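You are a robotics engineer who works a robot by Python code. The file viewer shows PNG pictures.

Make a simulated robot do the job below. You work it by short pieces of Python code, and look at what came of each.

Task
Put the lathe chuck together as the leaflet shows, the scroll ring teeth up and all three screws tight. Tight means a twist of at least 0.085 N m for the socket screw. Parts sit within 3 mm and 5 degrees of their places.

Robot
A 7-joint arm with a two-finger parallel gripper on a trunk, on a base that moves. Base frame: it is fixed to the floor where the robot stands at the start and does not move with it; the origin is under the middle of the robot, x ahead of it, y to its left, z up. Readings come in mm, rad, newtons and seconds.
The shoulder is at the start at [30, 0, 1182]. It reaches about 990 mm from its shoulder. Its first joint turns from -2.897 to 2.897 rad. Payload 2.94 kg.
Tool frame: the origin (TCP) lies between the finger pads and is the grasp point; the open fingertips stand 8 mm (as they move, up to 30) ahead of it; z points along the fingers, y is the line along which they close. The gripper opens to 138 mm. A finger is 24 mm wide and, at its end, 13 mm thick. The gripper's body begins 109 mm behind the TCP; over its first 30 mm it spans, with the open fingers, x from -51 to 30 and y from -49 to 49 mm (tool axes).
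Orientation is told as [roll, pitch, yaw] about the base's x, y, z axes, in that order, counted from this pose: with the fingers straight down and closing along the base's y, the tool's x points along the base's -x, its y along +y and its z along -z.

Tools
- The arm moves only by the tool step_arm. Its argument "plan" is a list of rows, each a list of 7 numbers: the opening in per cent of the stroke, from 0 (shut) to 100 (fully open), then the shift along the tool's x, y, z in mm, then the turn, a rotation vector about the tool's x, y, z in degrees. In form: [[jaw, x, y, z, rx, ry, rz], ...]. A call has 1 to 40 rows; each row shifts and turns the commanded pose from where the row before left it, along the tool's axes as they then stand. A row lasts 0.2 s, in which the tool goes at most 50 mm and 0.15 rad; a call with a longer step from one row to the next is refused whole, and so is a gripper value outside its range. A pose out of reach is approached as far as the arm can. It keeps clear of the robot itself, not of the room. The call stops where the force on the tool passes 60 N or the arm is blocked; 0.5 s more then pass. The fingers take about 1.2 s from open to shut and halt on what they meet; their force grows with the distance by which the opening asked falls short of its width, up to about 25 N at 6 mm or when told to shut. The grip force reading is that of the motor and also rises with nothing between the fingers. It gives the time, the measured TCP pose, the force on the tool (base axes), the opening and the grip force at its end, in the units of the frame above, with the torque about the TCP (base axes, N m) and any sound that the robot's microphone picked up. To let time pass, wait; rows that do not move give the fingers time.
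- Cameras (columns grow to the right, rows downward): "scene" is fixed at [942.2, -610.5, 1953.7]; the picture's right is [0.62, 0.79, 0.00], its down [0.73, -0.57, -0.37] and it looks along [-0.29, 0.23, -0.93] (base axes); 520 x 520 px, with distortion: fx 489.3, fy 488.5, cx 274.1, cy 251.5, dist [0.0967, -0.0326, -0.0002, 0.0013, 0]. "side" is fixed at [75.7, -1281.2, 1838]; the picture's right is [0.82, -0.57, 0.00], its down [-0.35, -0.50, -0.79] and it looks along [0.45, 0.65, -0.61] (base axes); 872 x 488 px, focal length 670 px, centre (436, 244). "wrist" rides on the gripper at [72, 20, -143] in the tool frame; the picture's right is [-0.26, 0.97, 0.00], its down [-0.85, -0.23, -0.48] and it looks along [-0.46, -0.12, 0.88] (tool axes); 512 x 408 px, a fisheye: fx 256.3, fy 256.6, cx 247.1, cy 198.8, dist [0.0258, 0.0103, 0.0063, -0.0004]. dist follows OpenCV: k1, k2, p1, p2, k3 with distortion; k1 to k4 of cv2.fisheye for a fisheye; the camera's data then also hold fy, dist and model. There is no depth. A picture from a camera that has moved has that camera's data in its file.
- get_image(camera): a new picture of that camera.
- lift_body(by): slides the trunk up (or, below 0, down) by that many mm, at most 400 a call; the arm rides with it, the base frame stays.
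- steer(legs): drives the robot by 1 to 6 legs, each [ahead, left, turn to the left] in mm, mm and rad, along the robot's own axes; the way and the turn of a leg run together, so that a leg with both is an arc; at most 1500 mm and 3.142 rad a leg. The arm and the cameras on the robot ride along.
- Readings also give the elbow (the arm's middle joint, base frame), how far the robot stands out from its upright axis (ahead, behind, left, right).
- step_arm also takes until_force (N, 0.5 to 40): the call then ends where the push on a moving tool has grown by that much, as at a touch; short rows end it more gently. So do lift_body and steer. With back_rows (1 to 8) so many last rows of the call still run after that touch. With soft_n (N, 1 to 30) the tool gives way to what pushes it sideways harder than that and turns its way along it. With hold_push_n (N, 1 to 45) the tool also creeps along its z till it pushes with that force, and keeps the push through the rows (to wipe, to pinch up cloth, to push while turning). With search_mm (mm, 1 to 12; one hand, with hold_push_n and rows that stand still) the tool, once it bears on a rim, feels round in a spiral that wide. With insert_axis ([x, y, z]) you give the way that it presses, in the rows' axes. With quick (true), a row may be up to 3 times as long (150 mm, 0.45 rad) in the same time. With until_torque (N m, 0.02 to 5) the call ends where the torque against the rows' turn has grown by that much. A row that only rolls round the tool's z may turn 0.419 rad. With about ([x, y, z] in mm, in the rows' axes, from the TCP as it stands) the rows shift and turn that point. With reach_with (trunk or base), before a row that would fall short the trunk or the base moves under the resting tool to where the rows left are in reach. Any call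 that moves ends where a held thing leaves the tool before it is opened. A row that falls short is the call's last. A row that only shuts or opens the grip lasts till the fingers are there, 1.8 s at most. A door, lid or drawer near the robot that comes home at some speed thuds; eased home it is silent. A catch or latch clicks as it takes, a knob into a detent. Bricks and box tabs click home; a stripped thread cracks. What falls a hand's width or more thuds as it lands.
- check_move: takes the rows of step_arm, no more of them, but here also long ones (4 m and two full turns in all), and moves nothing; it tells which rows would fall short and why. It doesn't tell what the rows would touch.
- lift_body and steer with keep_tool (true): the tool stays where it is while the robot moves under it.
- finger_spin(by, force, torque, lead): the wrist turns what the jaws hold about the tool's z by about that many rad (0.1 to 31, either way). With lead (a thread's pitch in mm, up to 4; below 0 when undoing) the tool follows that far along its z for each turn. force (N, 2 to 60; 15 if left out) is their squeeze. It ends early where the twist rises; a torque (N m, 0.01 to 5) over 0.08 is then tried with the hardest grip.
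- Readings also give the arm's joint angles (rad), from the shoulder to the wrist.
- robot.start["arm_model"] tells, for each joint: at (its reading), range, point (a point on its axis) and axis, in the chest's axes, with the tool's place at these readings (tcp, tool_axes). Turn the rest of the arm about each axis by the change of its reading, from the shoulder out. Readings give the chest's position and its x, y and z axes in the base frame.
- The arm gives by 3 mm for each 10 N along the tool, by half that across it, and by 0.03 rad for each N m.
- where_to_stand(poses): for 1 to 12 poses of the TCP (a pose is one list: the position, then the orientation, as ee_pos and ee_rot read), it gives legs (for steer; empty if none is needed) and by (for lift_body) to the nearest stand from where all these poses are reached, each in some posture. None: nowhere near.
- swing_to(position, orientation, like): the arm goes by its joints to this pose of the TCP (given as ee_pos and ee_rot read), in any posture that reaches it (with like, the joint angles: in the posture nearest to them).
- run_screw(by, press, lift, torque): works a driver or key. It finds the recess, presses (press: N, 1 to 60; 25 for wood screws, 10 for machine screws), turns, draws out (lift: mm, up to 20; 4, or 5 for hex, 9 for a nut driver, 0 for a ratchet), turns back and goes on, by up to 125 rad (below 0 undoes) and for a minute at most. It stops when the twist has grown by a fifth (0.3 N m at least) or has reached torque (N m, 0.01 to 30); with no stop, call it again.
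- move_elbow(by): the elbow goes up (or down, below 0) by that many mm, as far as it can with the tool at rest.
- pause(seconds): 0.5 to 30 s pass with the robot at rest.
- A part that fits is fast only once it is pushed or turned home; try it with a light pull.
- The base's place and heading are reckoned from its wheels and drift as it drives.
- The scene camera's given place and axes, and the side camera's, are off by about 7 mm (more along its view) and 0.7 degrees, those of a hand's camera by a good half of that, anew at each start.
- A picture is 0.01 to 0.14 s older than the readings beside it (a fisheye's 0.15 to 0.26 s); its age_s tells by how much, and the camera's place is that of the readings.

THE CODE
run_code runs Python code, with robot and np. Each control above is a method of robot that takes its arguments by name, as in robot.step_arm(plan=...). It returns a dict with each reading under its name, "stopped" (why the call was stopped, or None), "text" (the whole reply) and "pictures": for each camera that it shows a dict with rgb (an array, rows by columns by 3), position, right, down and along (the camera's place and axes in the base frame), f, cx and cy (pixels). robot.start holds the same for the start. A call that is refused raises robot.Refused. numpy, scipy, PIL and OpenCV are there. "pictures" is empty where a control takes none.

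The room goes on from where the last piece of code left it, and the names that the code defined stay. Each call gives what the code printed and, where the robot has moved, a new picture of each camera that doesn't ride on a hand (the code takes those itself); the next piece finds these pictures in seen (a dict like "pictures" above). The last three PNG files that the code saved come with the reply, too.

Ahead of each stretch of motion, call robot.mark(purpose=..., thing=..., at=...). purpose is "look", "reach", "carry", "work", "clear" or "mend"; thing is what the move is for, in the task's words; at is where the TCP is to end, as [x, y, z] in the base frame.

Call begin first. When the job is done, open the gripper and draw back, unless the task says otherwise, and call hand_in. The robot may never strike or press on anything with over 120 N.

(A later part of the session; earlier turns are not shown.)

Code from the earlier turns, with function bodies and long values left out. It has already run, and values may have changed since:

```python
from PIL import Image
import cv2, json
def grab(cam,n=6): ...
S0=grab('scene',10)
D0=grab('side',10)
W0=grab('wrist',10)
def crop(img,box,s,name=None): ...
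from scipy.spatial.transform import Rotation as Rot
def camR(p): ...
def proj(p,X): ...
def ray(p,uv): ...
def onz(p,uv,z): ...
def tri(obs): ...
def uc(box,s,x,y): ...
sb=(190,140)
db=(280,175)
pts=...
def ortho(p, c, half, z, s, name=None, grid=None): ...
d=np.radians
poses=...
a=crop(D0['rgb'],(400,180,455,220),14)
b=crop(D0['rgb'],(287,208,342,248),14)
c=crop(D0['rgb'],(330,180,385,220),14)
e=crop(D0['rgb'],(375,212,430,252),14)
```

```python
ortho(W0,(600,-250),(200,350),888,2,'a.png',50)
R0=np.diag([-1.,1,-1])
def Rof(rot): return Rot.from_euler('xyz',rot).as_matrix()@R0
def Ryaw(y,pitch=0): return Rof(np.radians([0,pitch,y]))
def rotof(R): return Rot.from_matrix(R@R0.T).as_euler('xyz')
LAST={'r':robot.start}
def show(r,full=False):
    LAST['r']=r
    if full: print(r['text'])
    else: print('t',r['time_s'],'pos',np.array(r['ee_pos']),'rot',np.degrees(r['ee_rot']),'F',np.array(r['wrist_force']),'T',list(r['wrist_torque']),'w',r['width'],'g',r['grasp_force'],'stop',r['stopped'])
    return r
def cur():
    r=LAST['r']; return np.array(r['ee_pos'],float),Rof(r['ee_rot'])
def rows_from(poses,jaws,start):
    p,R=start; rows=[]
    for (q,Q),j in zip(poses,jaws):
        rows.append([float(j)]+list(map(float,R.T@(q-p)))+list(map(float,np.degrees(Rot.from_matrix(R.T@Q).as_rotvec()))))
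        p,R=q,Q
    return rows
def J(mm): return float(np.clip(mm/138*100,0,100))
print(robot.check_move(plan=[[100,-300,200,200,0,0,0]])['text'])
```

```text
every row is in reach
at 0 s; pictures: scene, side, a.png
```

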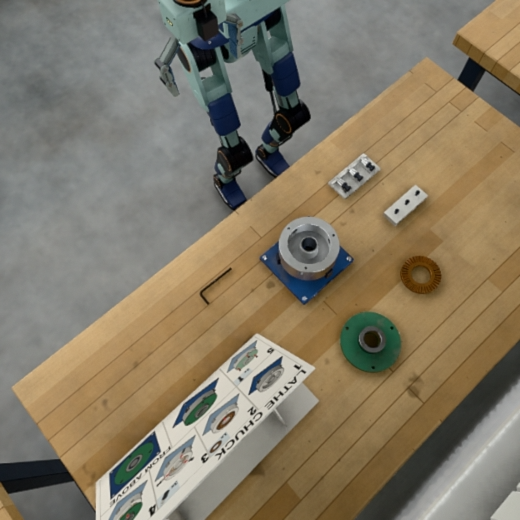

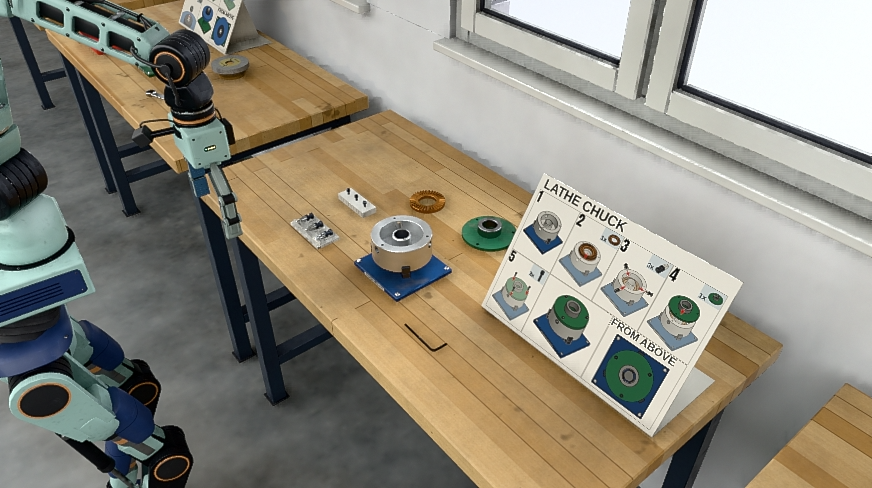

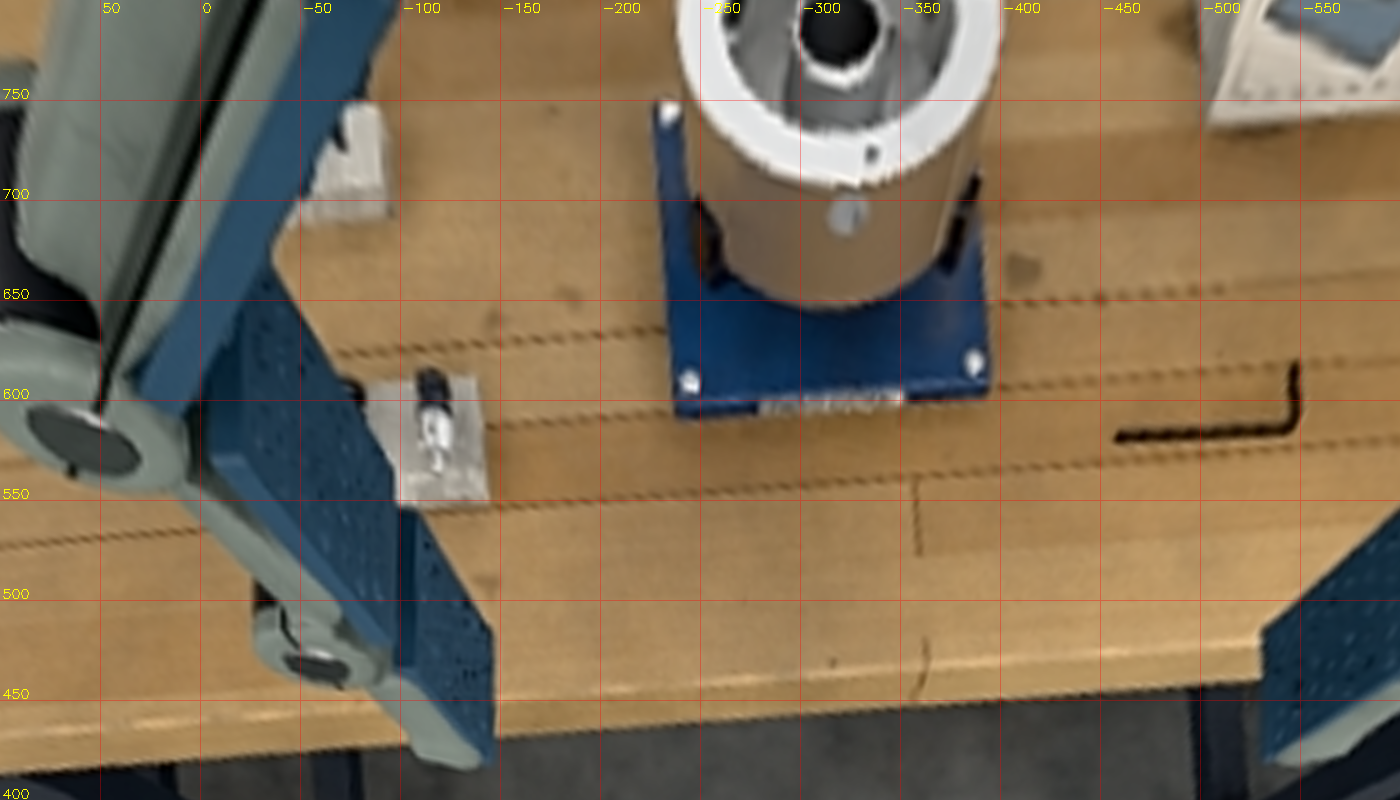

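```python
robot.mark(purpose='reach',thing='scroll ring',at=[476,-516,1175])
r=show(robot.steer(legs=[[160,-218,0]]),True)
VIEWS=[]
def snap(n=6):
    p=grab('wrist',n); p['tcp'],p['R']=cur(); p['w']=LAST['r']['width']; VIEWS.append(p); print('view',len(VIEWS)-1); return p
p=snap(); crop(p['rgb'],(0,0,512,408),2,'w.png')
print(p['R'].T@(p['position']-p['tcp']), p['R'].T@camR(p))
```

```text
time_s: 2.8
ee_pos: [477.1, -518.3, 1173.5]
ee_rot: [0.0, 0.0, 0.0]
wrist_force: [0.1, 0.0, 0.7]
wrist_torque: [0.04, -0.01, 0.0]
width: 137.9
grasp_force: 0.1
joint angles: [0.874, 0.103, 0.079, 1.824, -0.009, 1.215, -0.794]
elbow: [239.8, -275.8, 1536.0]
trunk travel left (down, up): [-402.0, 52.0]
robot x, y, heading: [160.6, -224.4, -0.0]
stands out: [367.0, 283.0, 283.0, 388.0]
chest position: [160.3, -224.2, 1181.1]
chest axes: [[1.0, 0.0021, -0.0001], [-0.0021, 1.0, 0.0002], [0.0001, -0.0002, 1.0]]
view 0
[  72.6   18.6 -143.5] [[-0.26 -0.85 -0.46]
 [ 0.97 -0.23 -0.12]
 [ 0.   -0.48  0.88]]
at 3 s; pictures: scene, side, w.png
```

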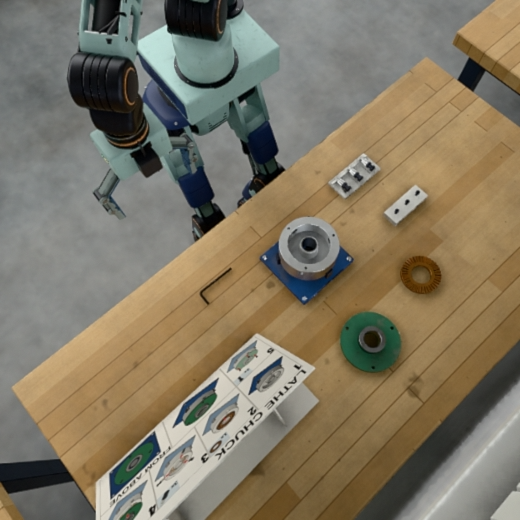

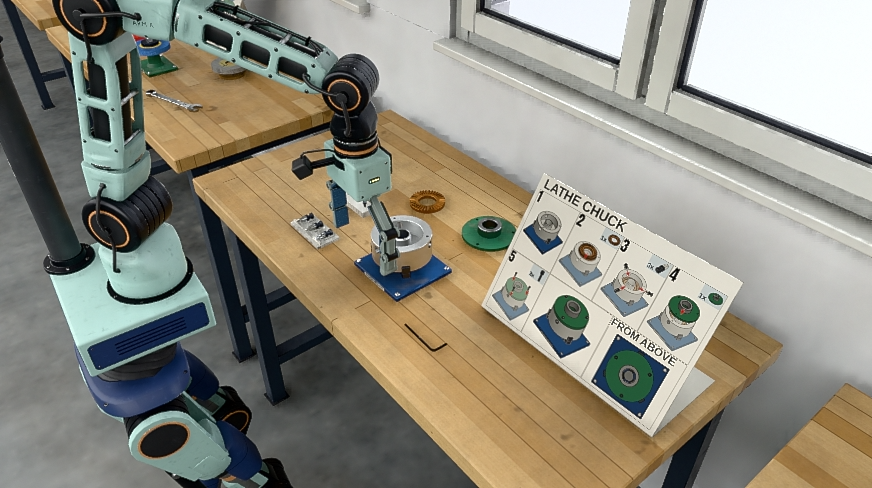

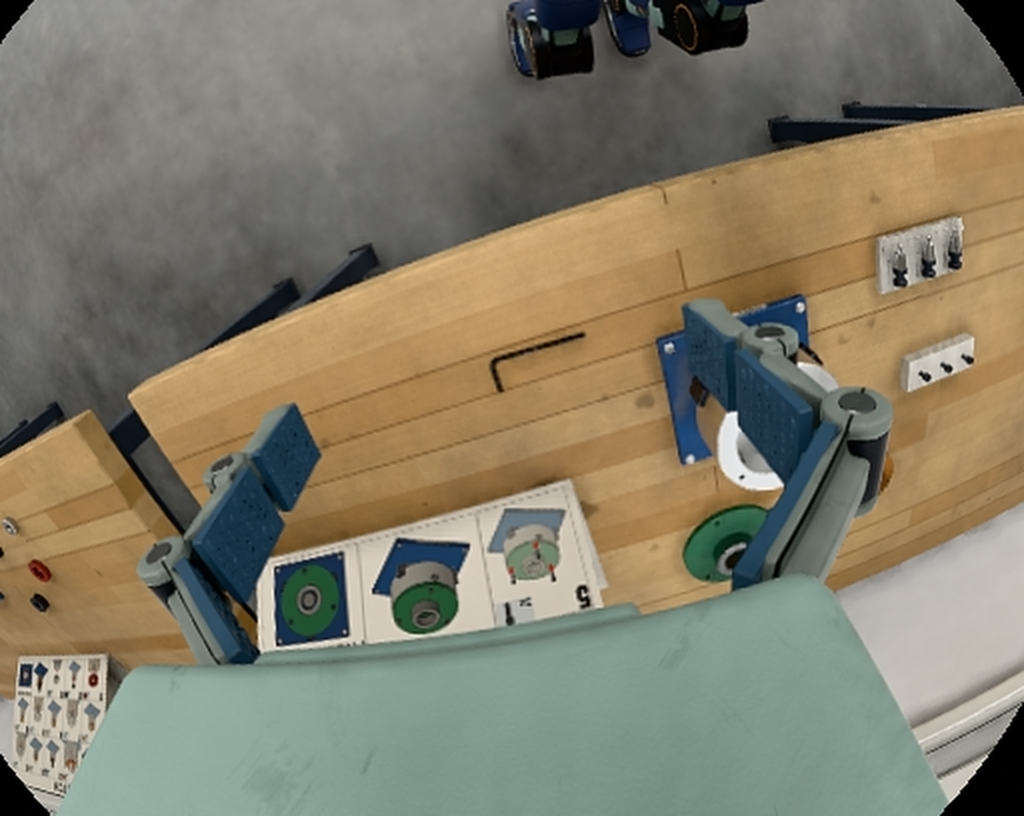

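```python
RTC=R0.T@camR(W0); PTC=np.array([72.1,20.1,-143.0])
def tcp_of(p):
    R=camR(p)@RTC.T; return p['position']-R@PTC,R
def cur():
    return tcp_of(robot.get_image(camera='wrist')['pictures']['wrist'])
def where():
    p,R=cur(); print('TCP',p,np.degrees(rotof(R))); return p,R
VIEWS[0]['tcp'],VIEWS[0]['R']=tcp_of(VIEWS[0])
where()
from scipy.interpolate import make_interp_spline
def path(start,goal,via=None,vmax=40,wmax=7.5,rotvec=None,nmin=2,ease=True,rwin=(0,1)):
    # Bezier path through control points with eased timing
    p0,Ra=start; p1,Rb=np.array(goal[0],float),goal[1]
    C=[p0]+[np.array(v,float) for v in (via or [])]+[p1]
    t=np.linspace(0,1,400)[:,None]; P=[np.tile(c,(400,1)) for c in C]
    while len(P)>1: P=[a*(1-t)+b*t for a,b in zip(P[:-1],P[1:])]
    P=P[0]; s=np.r_[0,np.cumsum(np.linalg.norm(np.diff(P,axis=0),axis=1))]+1e-9*np.arange(400); L=s[-1]
    rv=Rot.from_matrix(Rb@Ra.T).as_rotvec()
    if rotvec is not None and rv[2]*rotvec<0:
        a=np.linalg.norm(rv); rv=rv/a*(a-2*np.pi)
    n=nmin
    while True:
        u=np.arange(1,n+1)/n
        if ease and n>2:
            v=np.minimum(1,np.minimum(np.arange(n)+.7,n-1-np.arange(n)+.5)/2.2); u=np.cumsum(v)/v.sum()
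        ur=np.clip((u-rwin[0])/(rwin[1]-rwin[0]),0,1)
        if np.diff(np.r_[0,u]).max()*L<=vmax and np.diff(np.r_[0,ur]).max()*np.degrees(np.linalg.norm(rv))<=wmax: break
        n+=1
    return [(np.array([np.interp(a*L,s,P[:,k]) for k in range(3)]),Rot.from_rotvec(rv*b).as_matrix()@Ra) for a,b in zip(u,ur)]
JAW={'j':100.}
CMD={'p':None}
def go(pos,R,jaw=None,via=None,start=None,kw={},full=False,**pk):
    st=start or CMD['p'] or cur()
    ps=path(st,(pos,R),via,**pk)
    if jaw is not None: JAW['j']=jaw
    rows=rows_from(ps,[JAW['j']]*len(ps),st)
    r=show(robot.step_arm(plan=rows,**kw),full)
    CMD['p']=None
    p,Q=where(); print('rows',len(rows),'err',p-np.array(pos),np.degrees(Rot.from_matrix(Q@R.T).as_rotvec()),'q',np.array(r['joint angles']))
    return r
def chk(*poses):
    return robot.check_move(plan=rows_from([(np.array(a,float),b) for a,b in poses],[JAW['j']]*len(poses),cur()))['text']
print(chk(([625,-345,1075],Ryaw(10)),([856,-119,960],Ryaw(30)),([856,-119,895],Ryaw(30)),([830,-140,1020],Ryaw(30)),([900,-314,915],Ryaw(0,-15))))
robot.mark(purpose='reach',thing='scroll ring',at=[856,-119,900])
r=go([635,-345,1075],Ryaw(10))
p=snap(); crop(p['rgb'],(0,0,512,408),3,'w.png')
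```

```text
TCP [ 476.88 -519.69 1174.13] [-0.   -0.1   0.09]
every row is in reach
t 5.1 pos [ 634.7 -345.3 1073.7] rot [-0.11 -0.06  9.97] F [ 0.3 -0.9  0.4] T [-0.04, -0.03, 0.02] w 137.9 g 0.1 stop None
TCP [ 634.27 -345.93 1073.7 ] [ 0.01 -0.08  9.9 ]
rows 9 err [-0.73 -0.93 -1.3 ] [ 0.03 -0.08 -0.1 ] q [ 0.49  0.34  0.27  1.83 -0.11  0.99 -0.35]
view 1
at 5 s; pictures: scene, side, w.png
```

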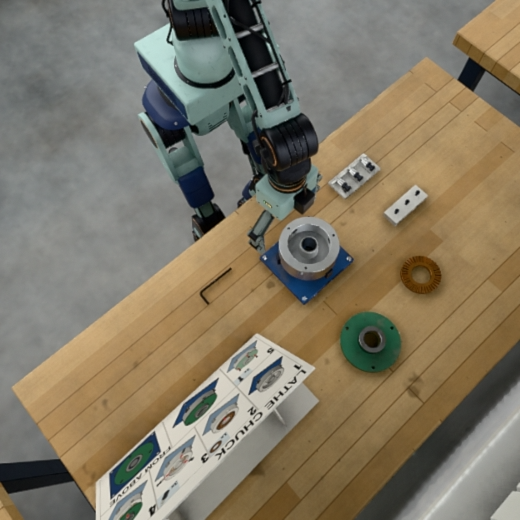

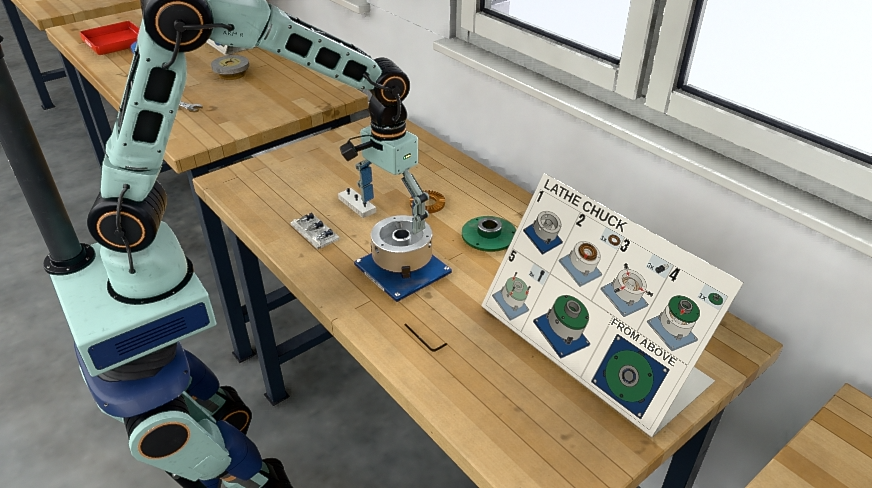

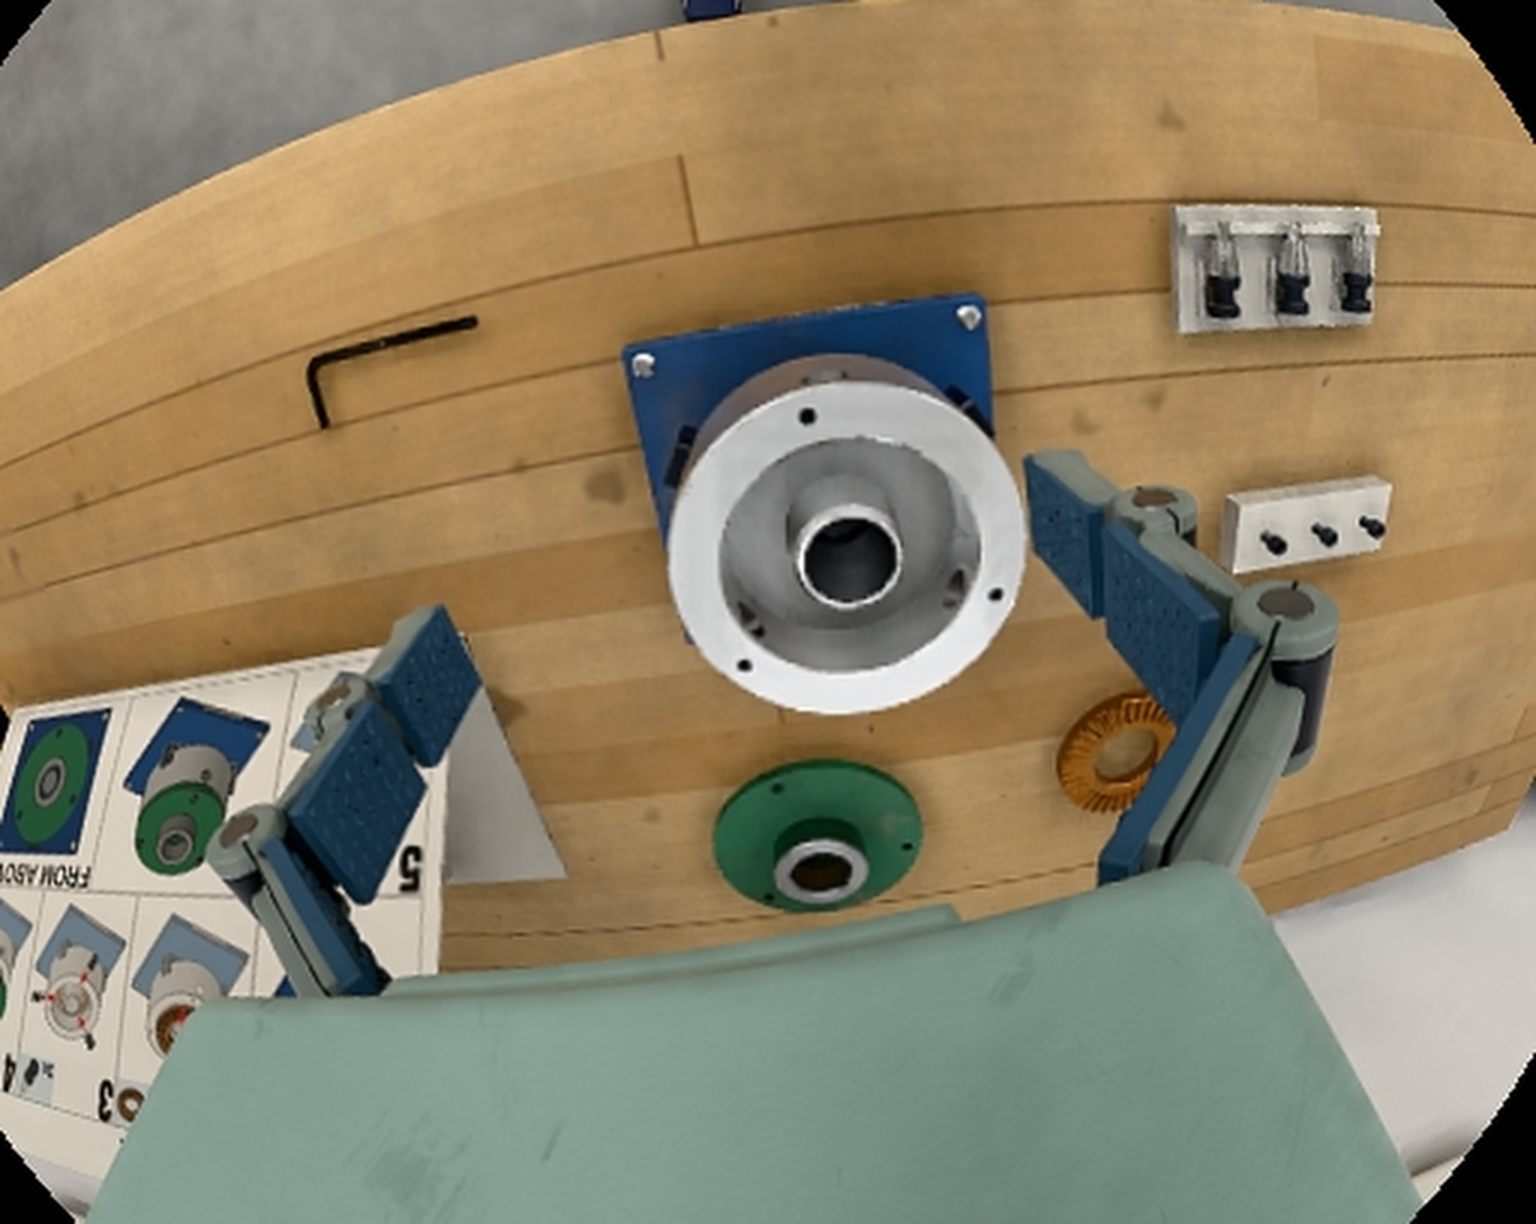

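```python
r=go([750,-232,1035],Ryaw(32),jaw=J(112))
p=snap(); crop(p['rgb'],(0,0,512,408),3,'w.png')
r=go([850,-125,965],Ryaw(50),via=[[810,-170,1015]])
p=snap(); crop(p['rgb'],(0,0,512,408),3,'w2.png')
```

```text
t 7.0 pos [ 751.4 -230.1 1034.8] rot [-0.11  0.46 32.09] F [ 0.6  0.6 -0.3] T [-0.02, -0.01, 0.0] w 111.9 g 0.0 stop None
TCP [ 752.06 -232.11 1034.95] [-0.07  0.3  31.98]
rows 7 err [ 2.06 -0.11 -0.05] [-0.22  0.22 -0.02] q [ 0.24  0.66  0.34  1.46 -0.24  1.07 -0.41]
view 2
t 8.8 pos [ 849.1 -123.   967.5] rot [ 0.    0.   50.31] F [ 0.3 -0.1  0.8] T [-0.02, -0.01, 0.02] w 111.9 g 0.0 stop None
TCP [ 849.   -121.31  966.23] [ 0.12 -0.05 50.26]
rows 7 err [-1.    3.69  1.23] [0.12 0.06 0.26] q [ 0.01  1.06  0.37  0.91 -0.34  1.22 -0.57]
view 3
at 9 s; pictures: scene, side, w.png, w2.png
```

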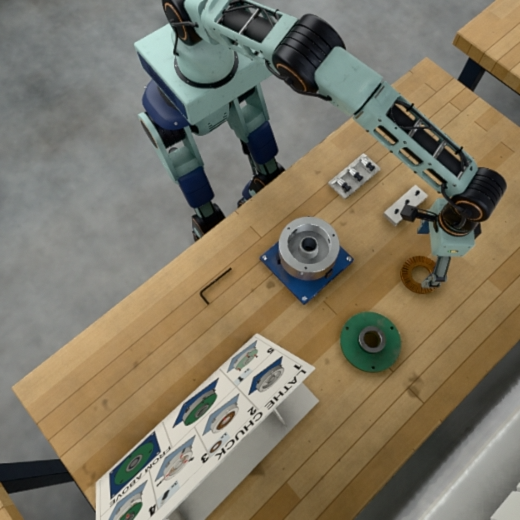

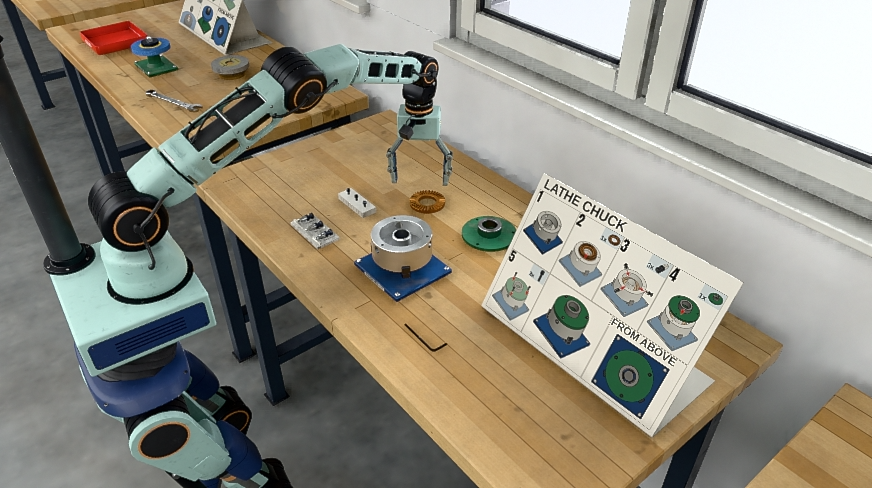

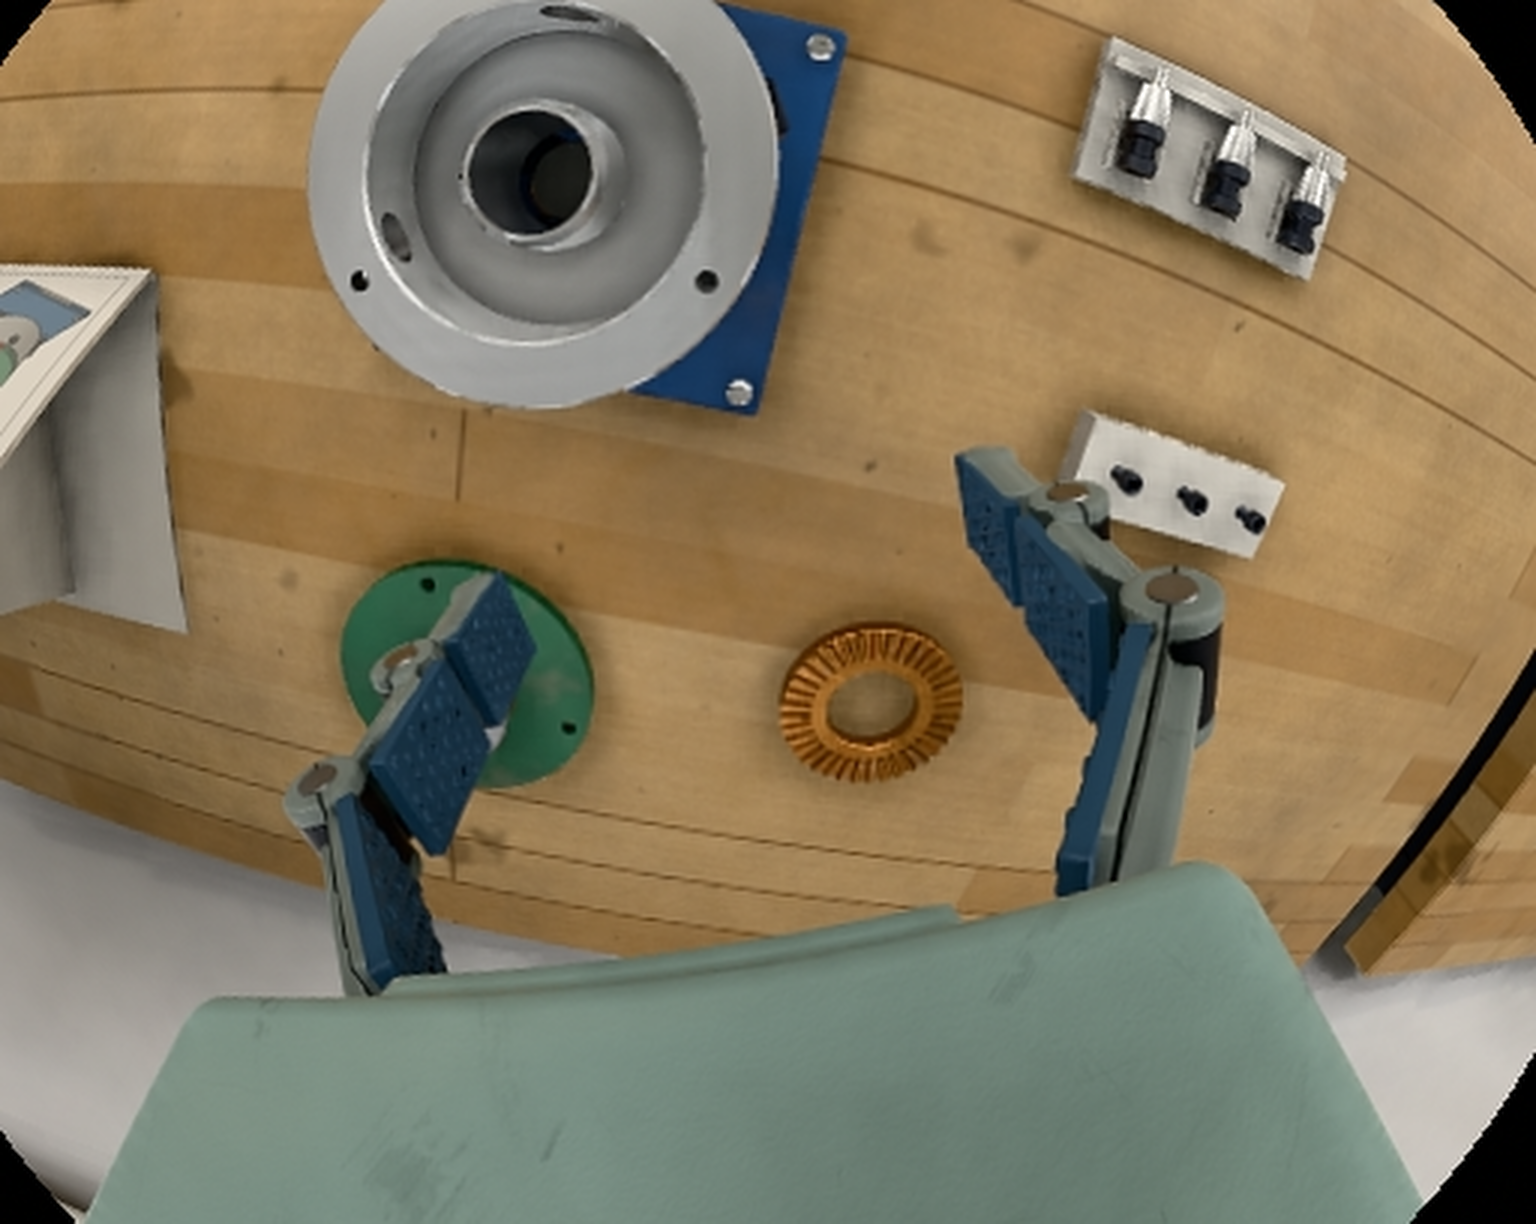

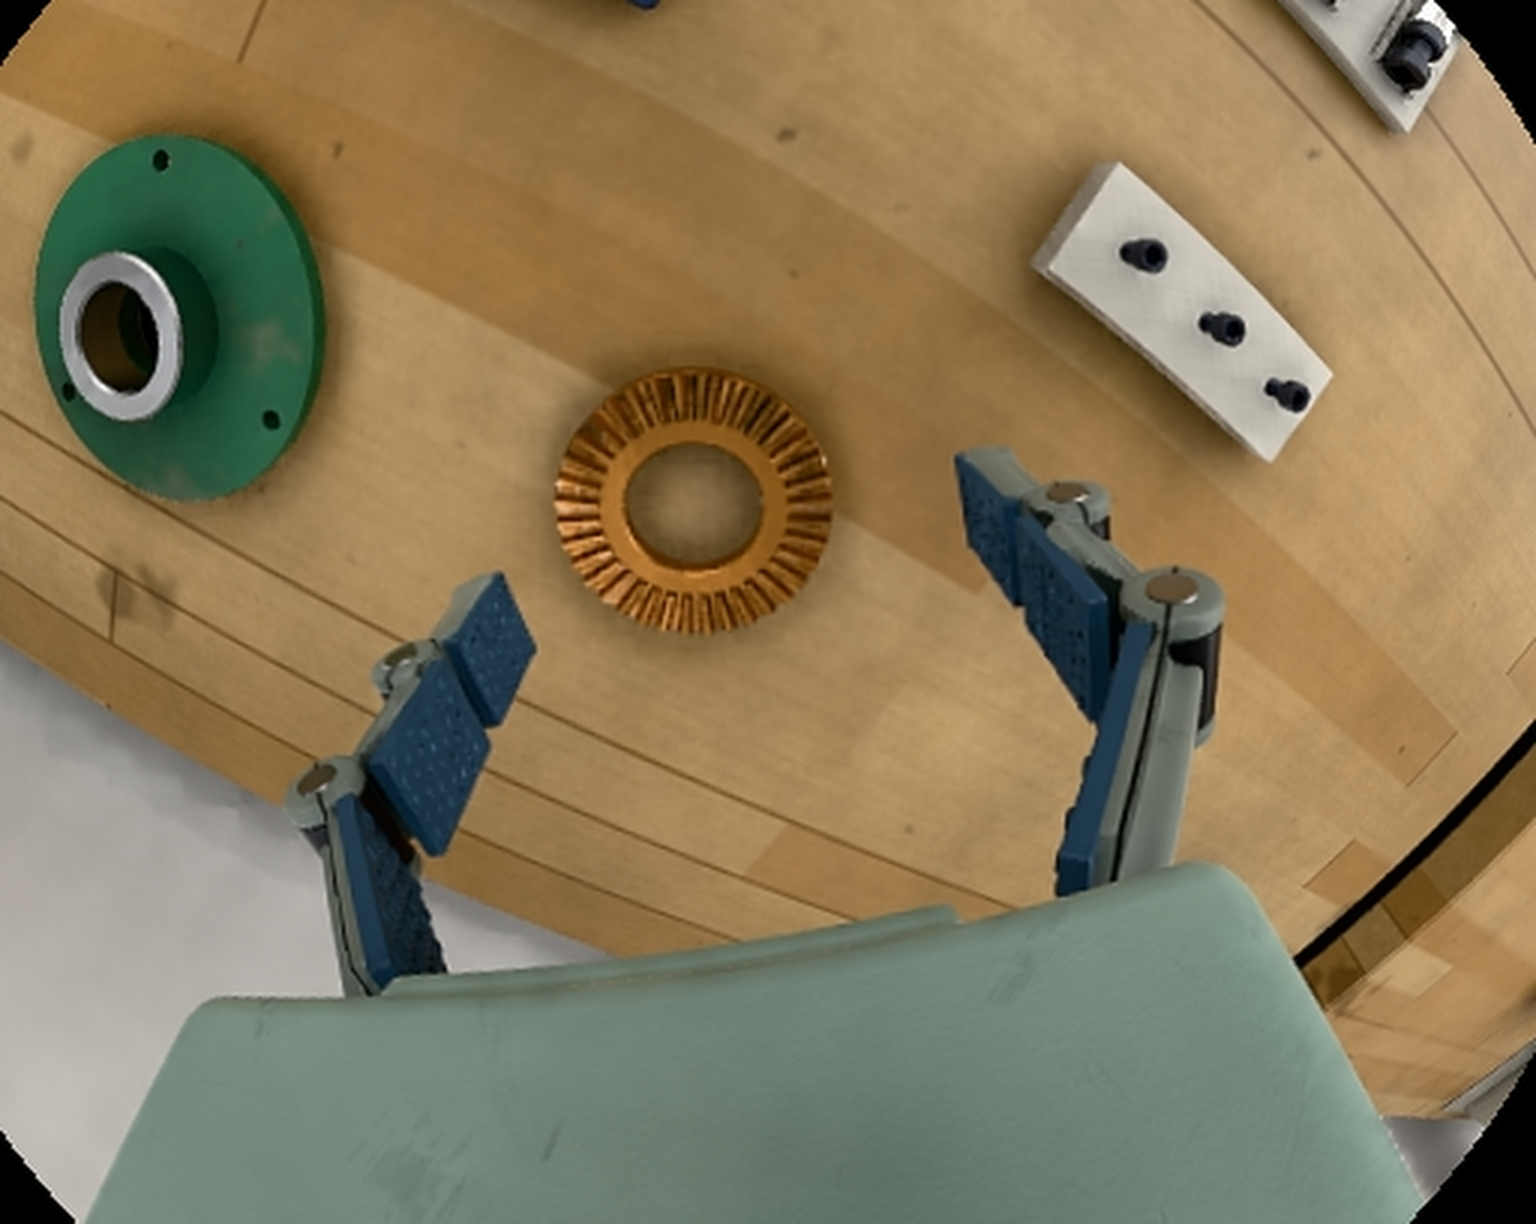

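```python
goals=[(np.array([635,-345,1075.]),Ryaw(10)),(np.array([750,-232,1035.]),Ryaw(32)),(np.array([850,-125,965.]),Ryaw(50))]
C=[(np.array([476.6,-519.3,1174.0]),Ryaw(0))]
for v,g in zip(VIEWS,goals):
    p,R=C[-1]; C.append((p+R@v['R'].T@(g[0]-v['tcp']),R@v['R'].T@g[1]))
EE=[([477.1,-518.3,1173.5],[0,0,0]),([634.7,-345.3,1073.7],[-.11,-.06,9.97]),([751.4,-230.1,1034.8],[-.11,.46,32.09]),([849.1,-123,967.5],[0,0,50.31])]
for v,c,e in zip(VIEWS,C,EE):
    v['cmd']=c; v['ee']=(np.array(e[0]),Rof(np.radians(e[1])))
    print(c[0],np.degrees(rotof(c[1])),'cam',v['tcp']-c[0],np.degrees(Rot.from_matrix(v['R']@c[1].T).as_rotvec()),'ee',v['ee'][0]-c[0],np.degrees(Rot.from_matrix(v['ee'][1]@c[1].T).as_rotvec()))
u3=lambda x,y:uc((0,0),3,x,y); u2=lambda x,y:uc((0,0),2,x,y)
M={'h1':{1:(808,415)},'h2':{1:(745,665),2:(359,280)},'h3':{1:(996,594),2:(707,281)},
'c1':{1:(777,789),2:(428,584),3:(161,160)},'c2':{1:(769,898),3:(68,392)},'c3':{1:(907,847),2:(569,728),3:(271,420)},
't1':{1:(871,729),2:(560,548),3:(338,150)},'t2':{2:(870,466),3:(787,135)},'t3':{1:(1327,382),2:(1240,326),3:(1314,153)},'t4':{1:(652,815),2:(289,578),3:(21,147)},
's1':{1:(1277,544),2:(1131,482),3:(1152,255)},'s2':{1:(1328,536),2:(1196,502),3:(1231,329)},'s3':{1:(1376,528),2:(1254,521),3:(1295,397)}}
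for k,o in M.items():
    if len(o)>1: print(k,*tri([(VIEWS[i],u3(*xy)) for i,xy in o.items()]))
ims=[ortho(VIEWS[i],(760,-220),(280,330),888,1.1,None,100) for i in range(4)]
Image.fromarray(np.vstack([np.hstack(ims[:2]),np.hstack(ims[2:])])).save('a.png')
```

```text
[ 476.6 -519.3 1174. ] [0. 0. 0.] cam [ 0.28 -0.39  0.13] [ 0.   -0.1   0.09] ee [ 0.5  1.  -0.5] [0. 0. 0.]
[ 634.82 -344.86 1074.6 ] [0.02 0.1  9.91] cam [-0.55 -1.07 -0.91] [ 0.03 -0.17 -0.01] ee [-0.12 -0.44 -0.9 ] [-0.1  -0.18  0.06]
[ 750.42 -230.93 1035.5 ] [ 0.07  0.16 32.01] cam [ 1.64 -1.18 -0.55] [-0.19  0.04 -0.03] ee [ 0.98  0.83 -0.7 ] [-0.31  0.16  0.08]
[ 848.36 -123.54  965.98] [ 0.09 -0.17 50.03] cam [0.65 2.22 0.24] [-0.07  0.1   0.23] ee [0.74 0.54 1.52] [-0.19  0.04  0.28]
h2 [ 721.13 -352.74  971.63] [array([-0.2,  0.3]), array([ 0.5, -0.3])]
h3 [ 699.13 -256.8   971.7 ] [array([-0.5,  0.4]), array([ 0.9, -0.3])]
c1 [ 867.85 -346.25  879.55] [array([ 0.2, -1.1]), array([ 1.3, -0.3]), array([-3.4,  1.1])]
c2 [ 966.96 -357.4   879.66] [array([ 0.4, -1.3]), array([-1.9,  1.3])]
c3 [ 928.15 -267.    879.58] [array([ 0. , -1.1]), array([ 1.3, -0.1]), array([-3.1,  1.1])]
t1 [ 838.1  -289.51  868.13] [array([ 0.1, -0.9]), array([ 1.7, -0.2]), array([-3.5,  0.7])]
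t2 [ 761.59 -169.47  866.91] [array([ 2.2, -0.6]), array([-3.3, -0. ])]
t3 [643.05 -32.46 872.1 ] [array([-0.5, -0. ]), array([1.9, 0.5]), array([-1.6, -0.9])]
t4 [ 895.05 -426.65  867.5 ] [array([-0.1, -0.9]), array([ 1.2, -0.1]), array([-2.5,  0.8])]
s1 [724.19 -70.04 899.71] [array([0.1, 0.1]), array([2.1, 0.2]), array([-3. , -1.1])]
s2 [721.34 -34.77 900.39] [array([0. , 0.1]), array([2.1, 0.4]), array([-2.8, -1.3])]
s3 [718.6    1.17 900.29] [array([-0.4,  0.1]), array([2.2, 0.5]), array([-2.2, -1.3])]
at 9 s; pictures: a.png
```

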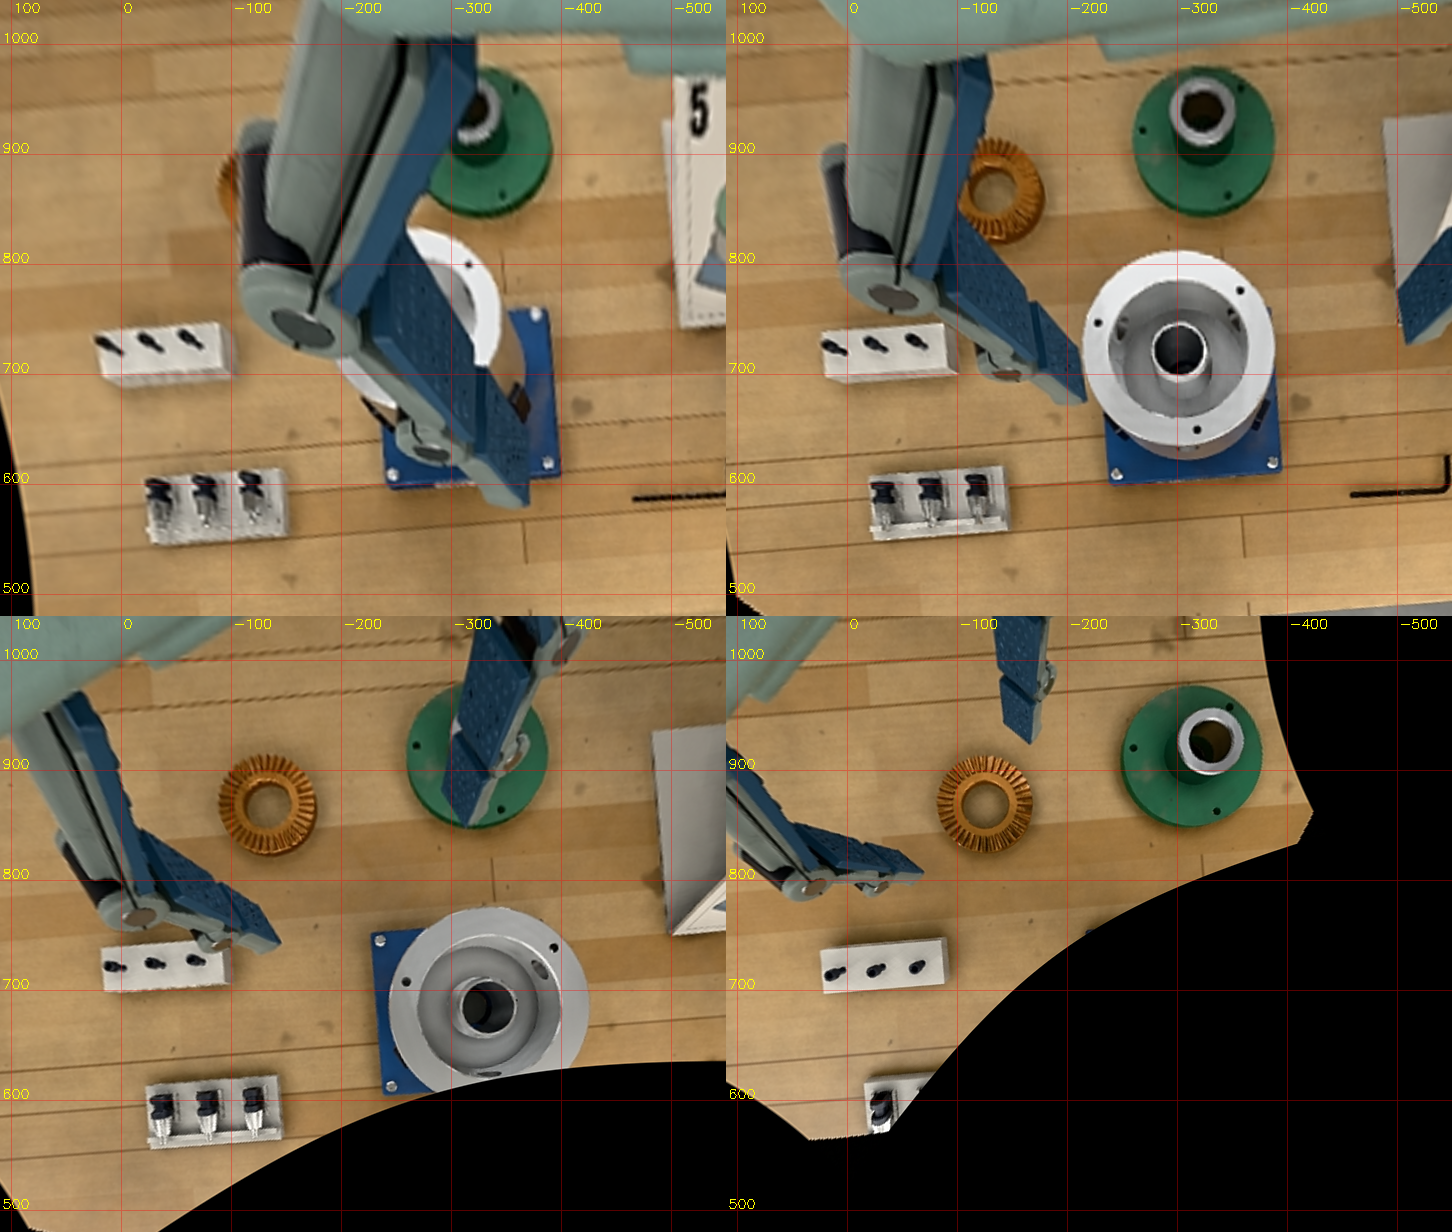

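```python
def zoom(p,c,h=24,s=14,marks=None,gain=1.0):
    x0,y0=int(round(c[0]))-h,int(round(c[1]))-h
    pad=cv2.copyMakeBorder(p['rgb'],200,200,200,200,cv2.BORDER_CONSTANT)
    im=cv2.resize(pad[y0+200:y0+200+2*h,x0+200:x0+200+2*h],None,fx=s,fy=s,interpolation=cv2.INTER_CUBIC)
    if gain!=1: im=(255*(im/255.)**(1/gain)).astype(np.uint8)
    st=5 if h<=30 else 10
    for k in range(2*h):
        q=int((k+.5)*s)
        if (x0+k)%st==0: cv2.line(im,(q,0),(q,8),(255,255,0),1); cv2.putText(im,str(x0+k),(q-12,20),0,.4,(255,255,0),1)
        if (y0+k)%st==0: cv2.line(im,(0,q),(8,q),(255,255,0),1); cv2.putText(im,str(y0+k),(10,q+4),0,.4,(255,255,0),1)
    for a in range(2*h):
        for b in range(2*h):
            if (x0+a)%st==0 and (y0+b)%st==0: cv2.circle(im,(int((a+.5)*s),int((b+.5)*s)),1,(255,255,0),-1)
    if marks is not None:
        for m in np.reshape(marks,(-1,2)): cv2.circle(im,(int((m[0]-x0+.5)*s),int((m[1]-y0+.5)*s)),1 if len(np.reshape(marks,(-1,2)))>30 else 2,(255,0,0),-1)
    return im
def tile(ims,nc,name):
    ims=list(ims)
    while len(ims)%nc: ims.append(np.zeros_like(ims[0]))
    Image.fromarray(np.vstack([np.hstack(ims[i:i+nc]) for i in range(0,len(ims),nc)])).save(name)
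tile([zoom(VIEWS[1],(145,226),34,10,gain=1.5),zoom(VIEWS[0],(355,177),34,10,gain=1.5),zoom(VIEWS[3],(163,215),34,10,gain=1.5),zoom(VIEWS[3],(330,176),34,10,gain=1.5)],2,'a.png')
```

```text
at 9 s; pictures: a.png
```

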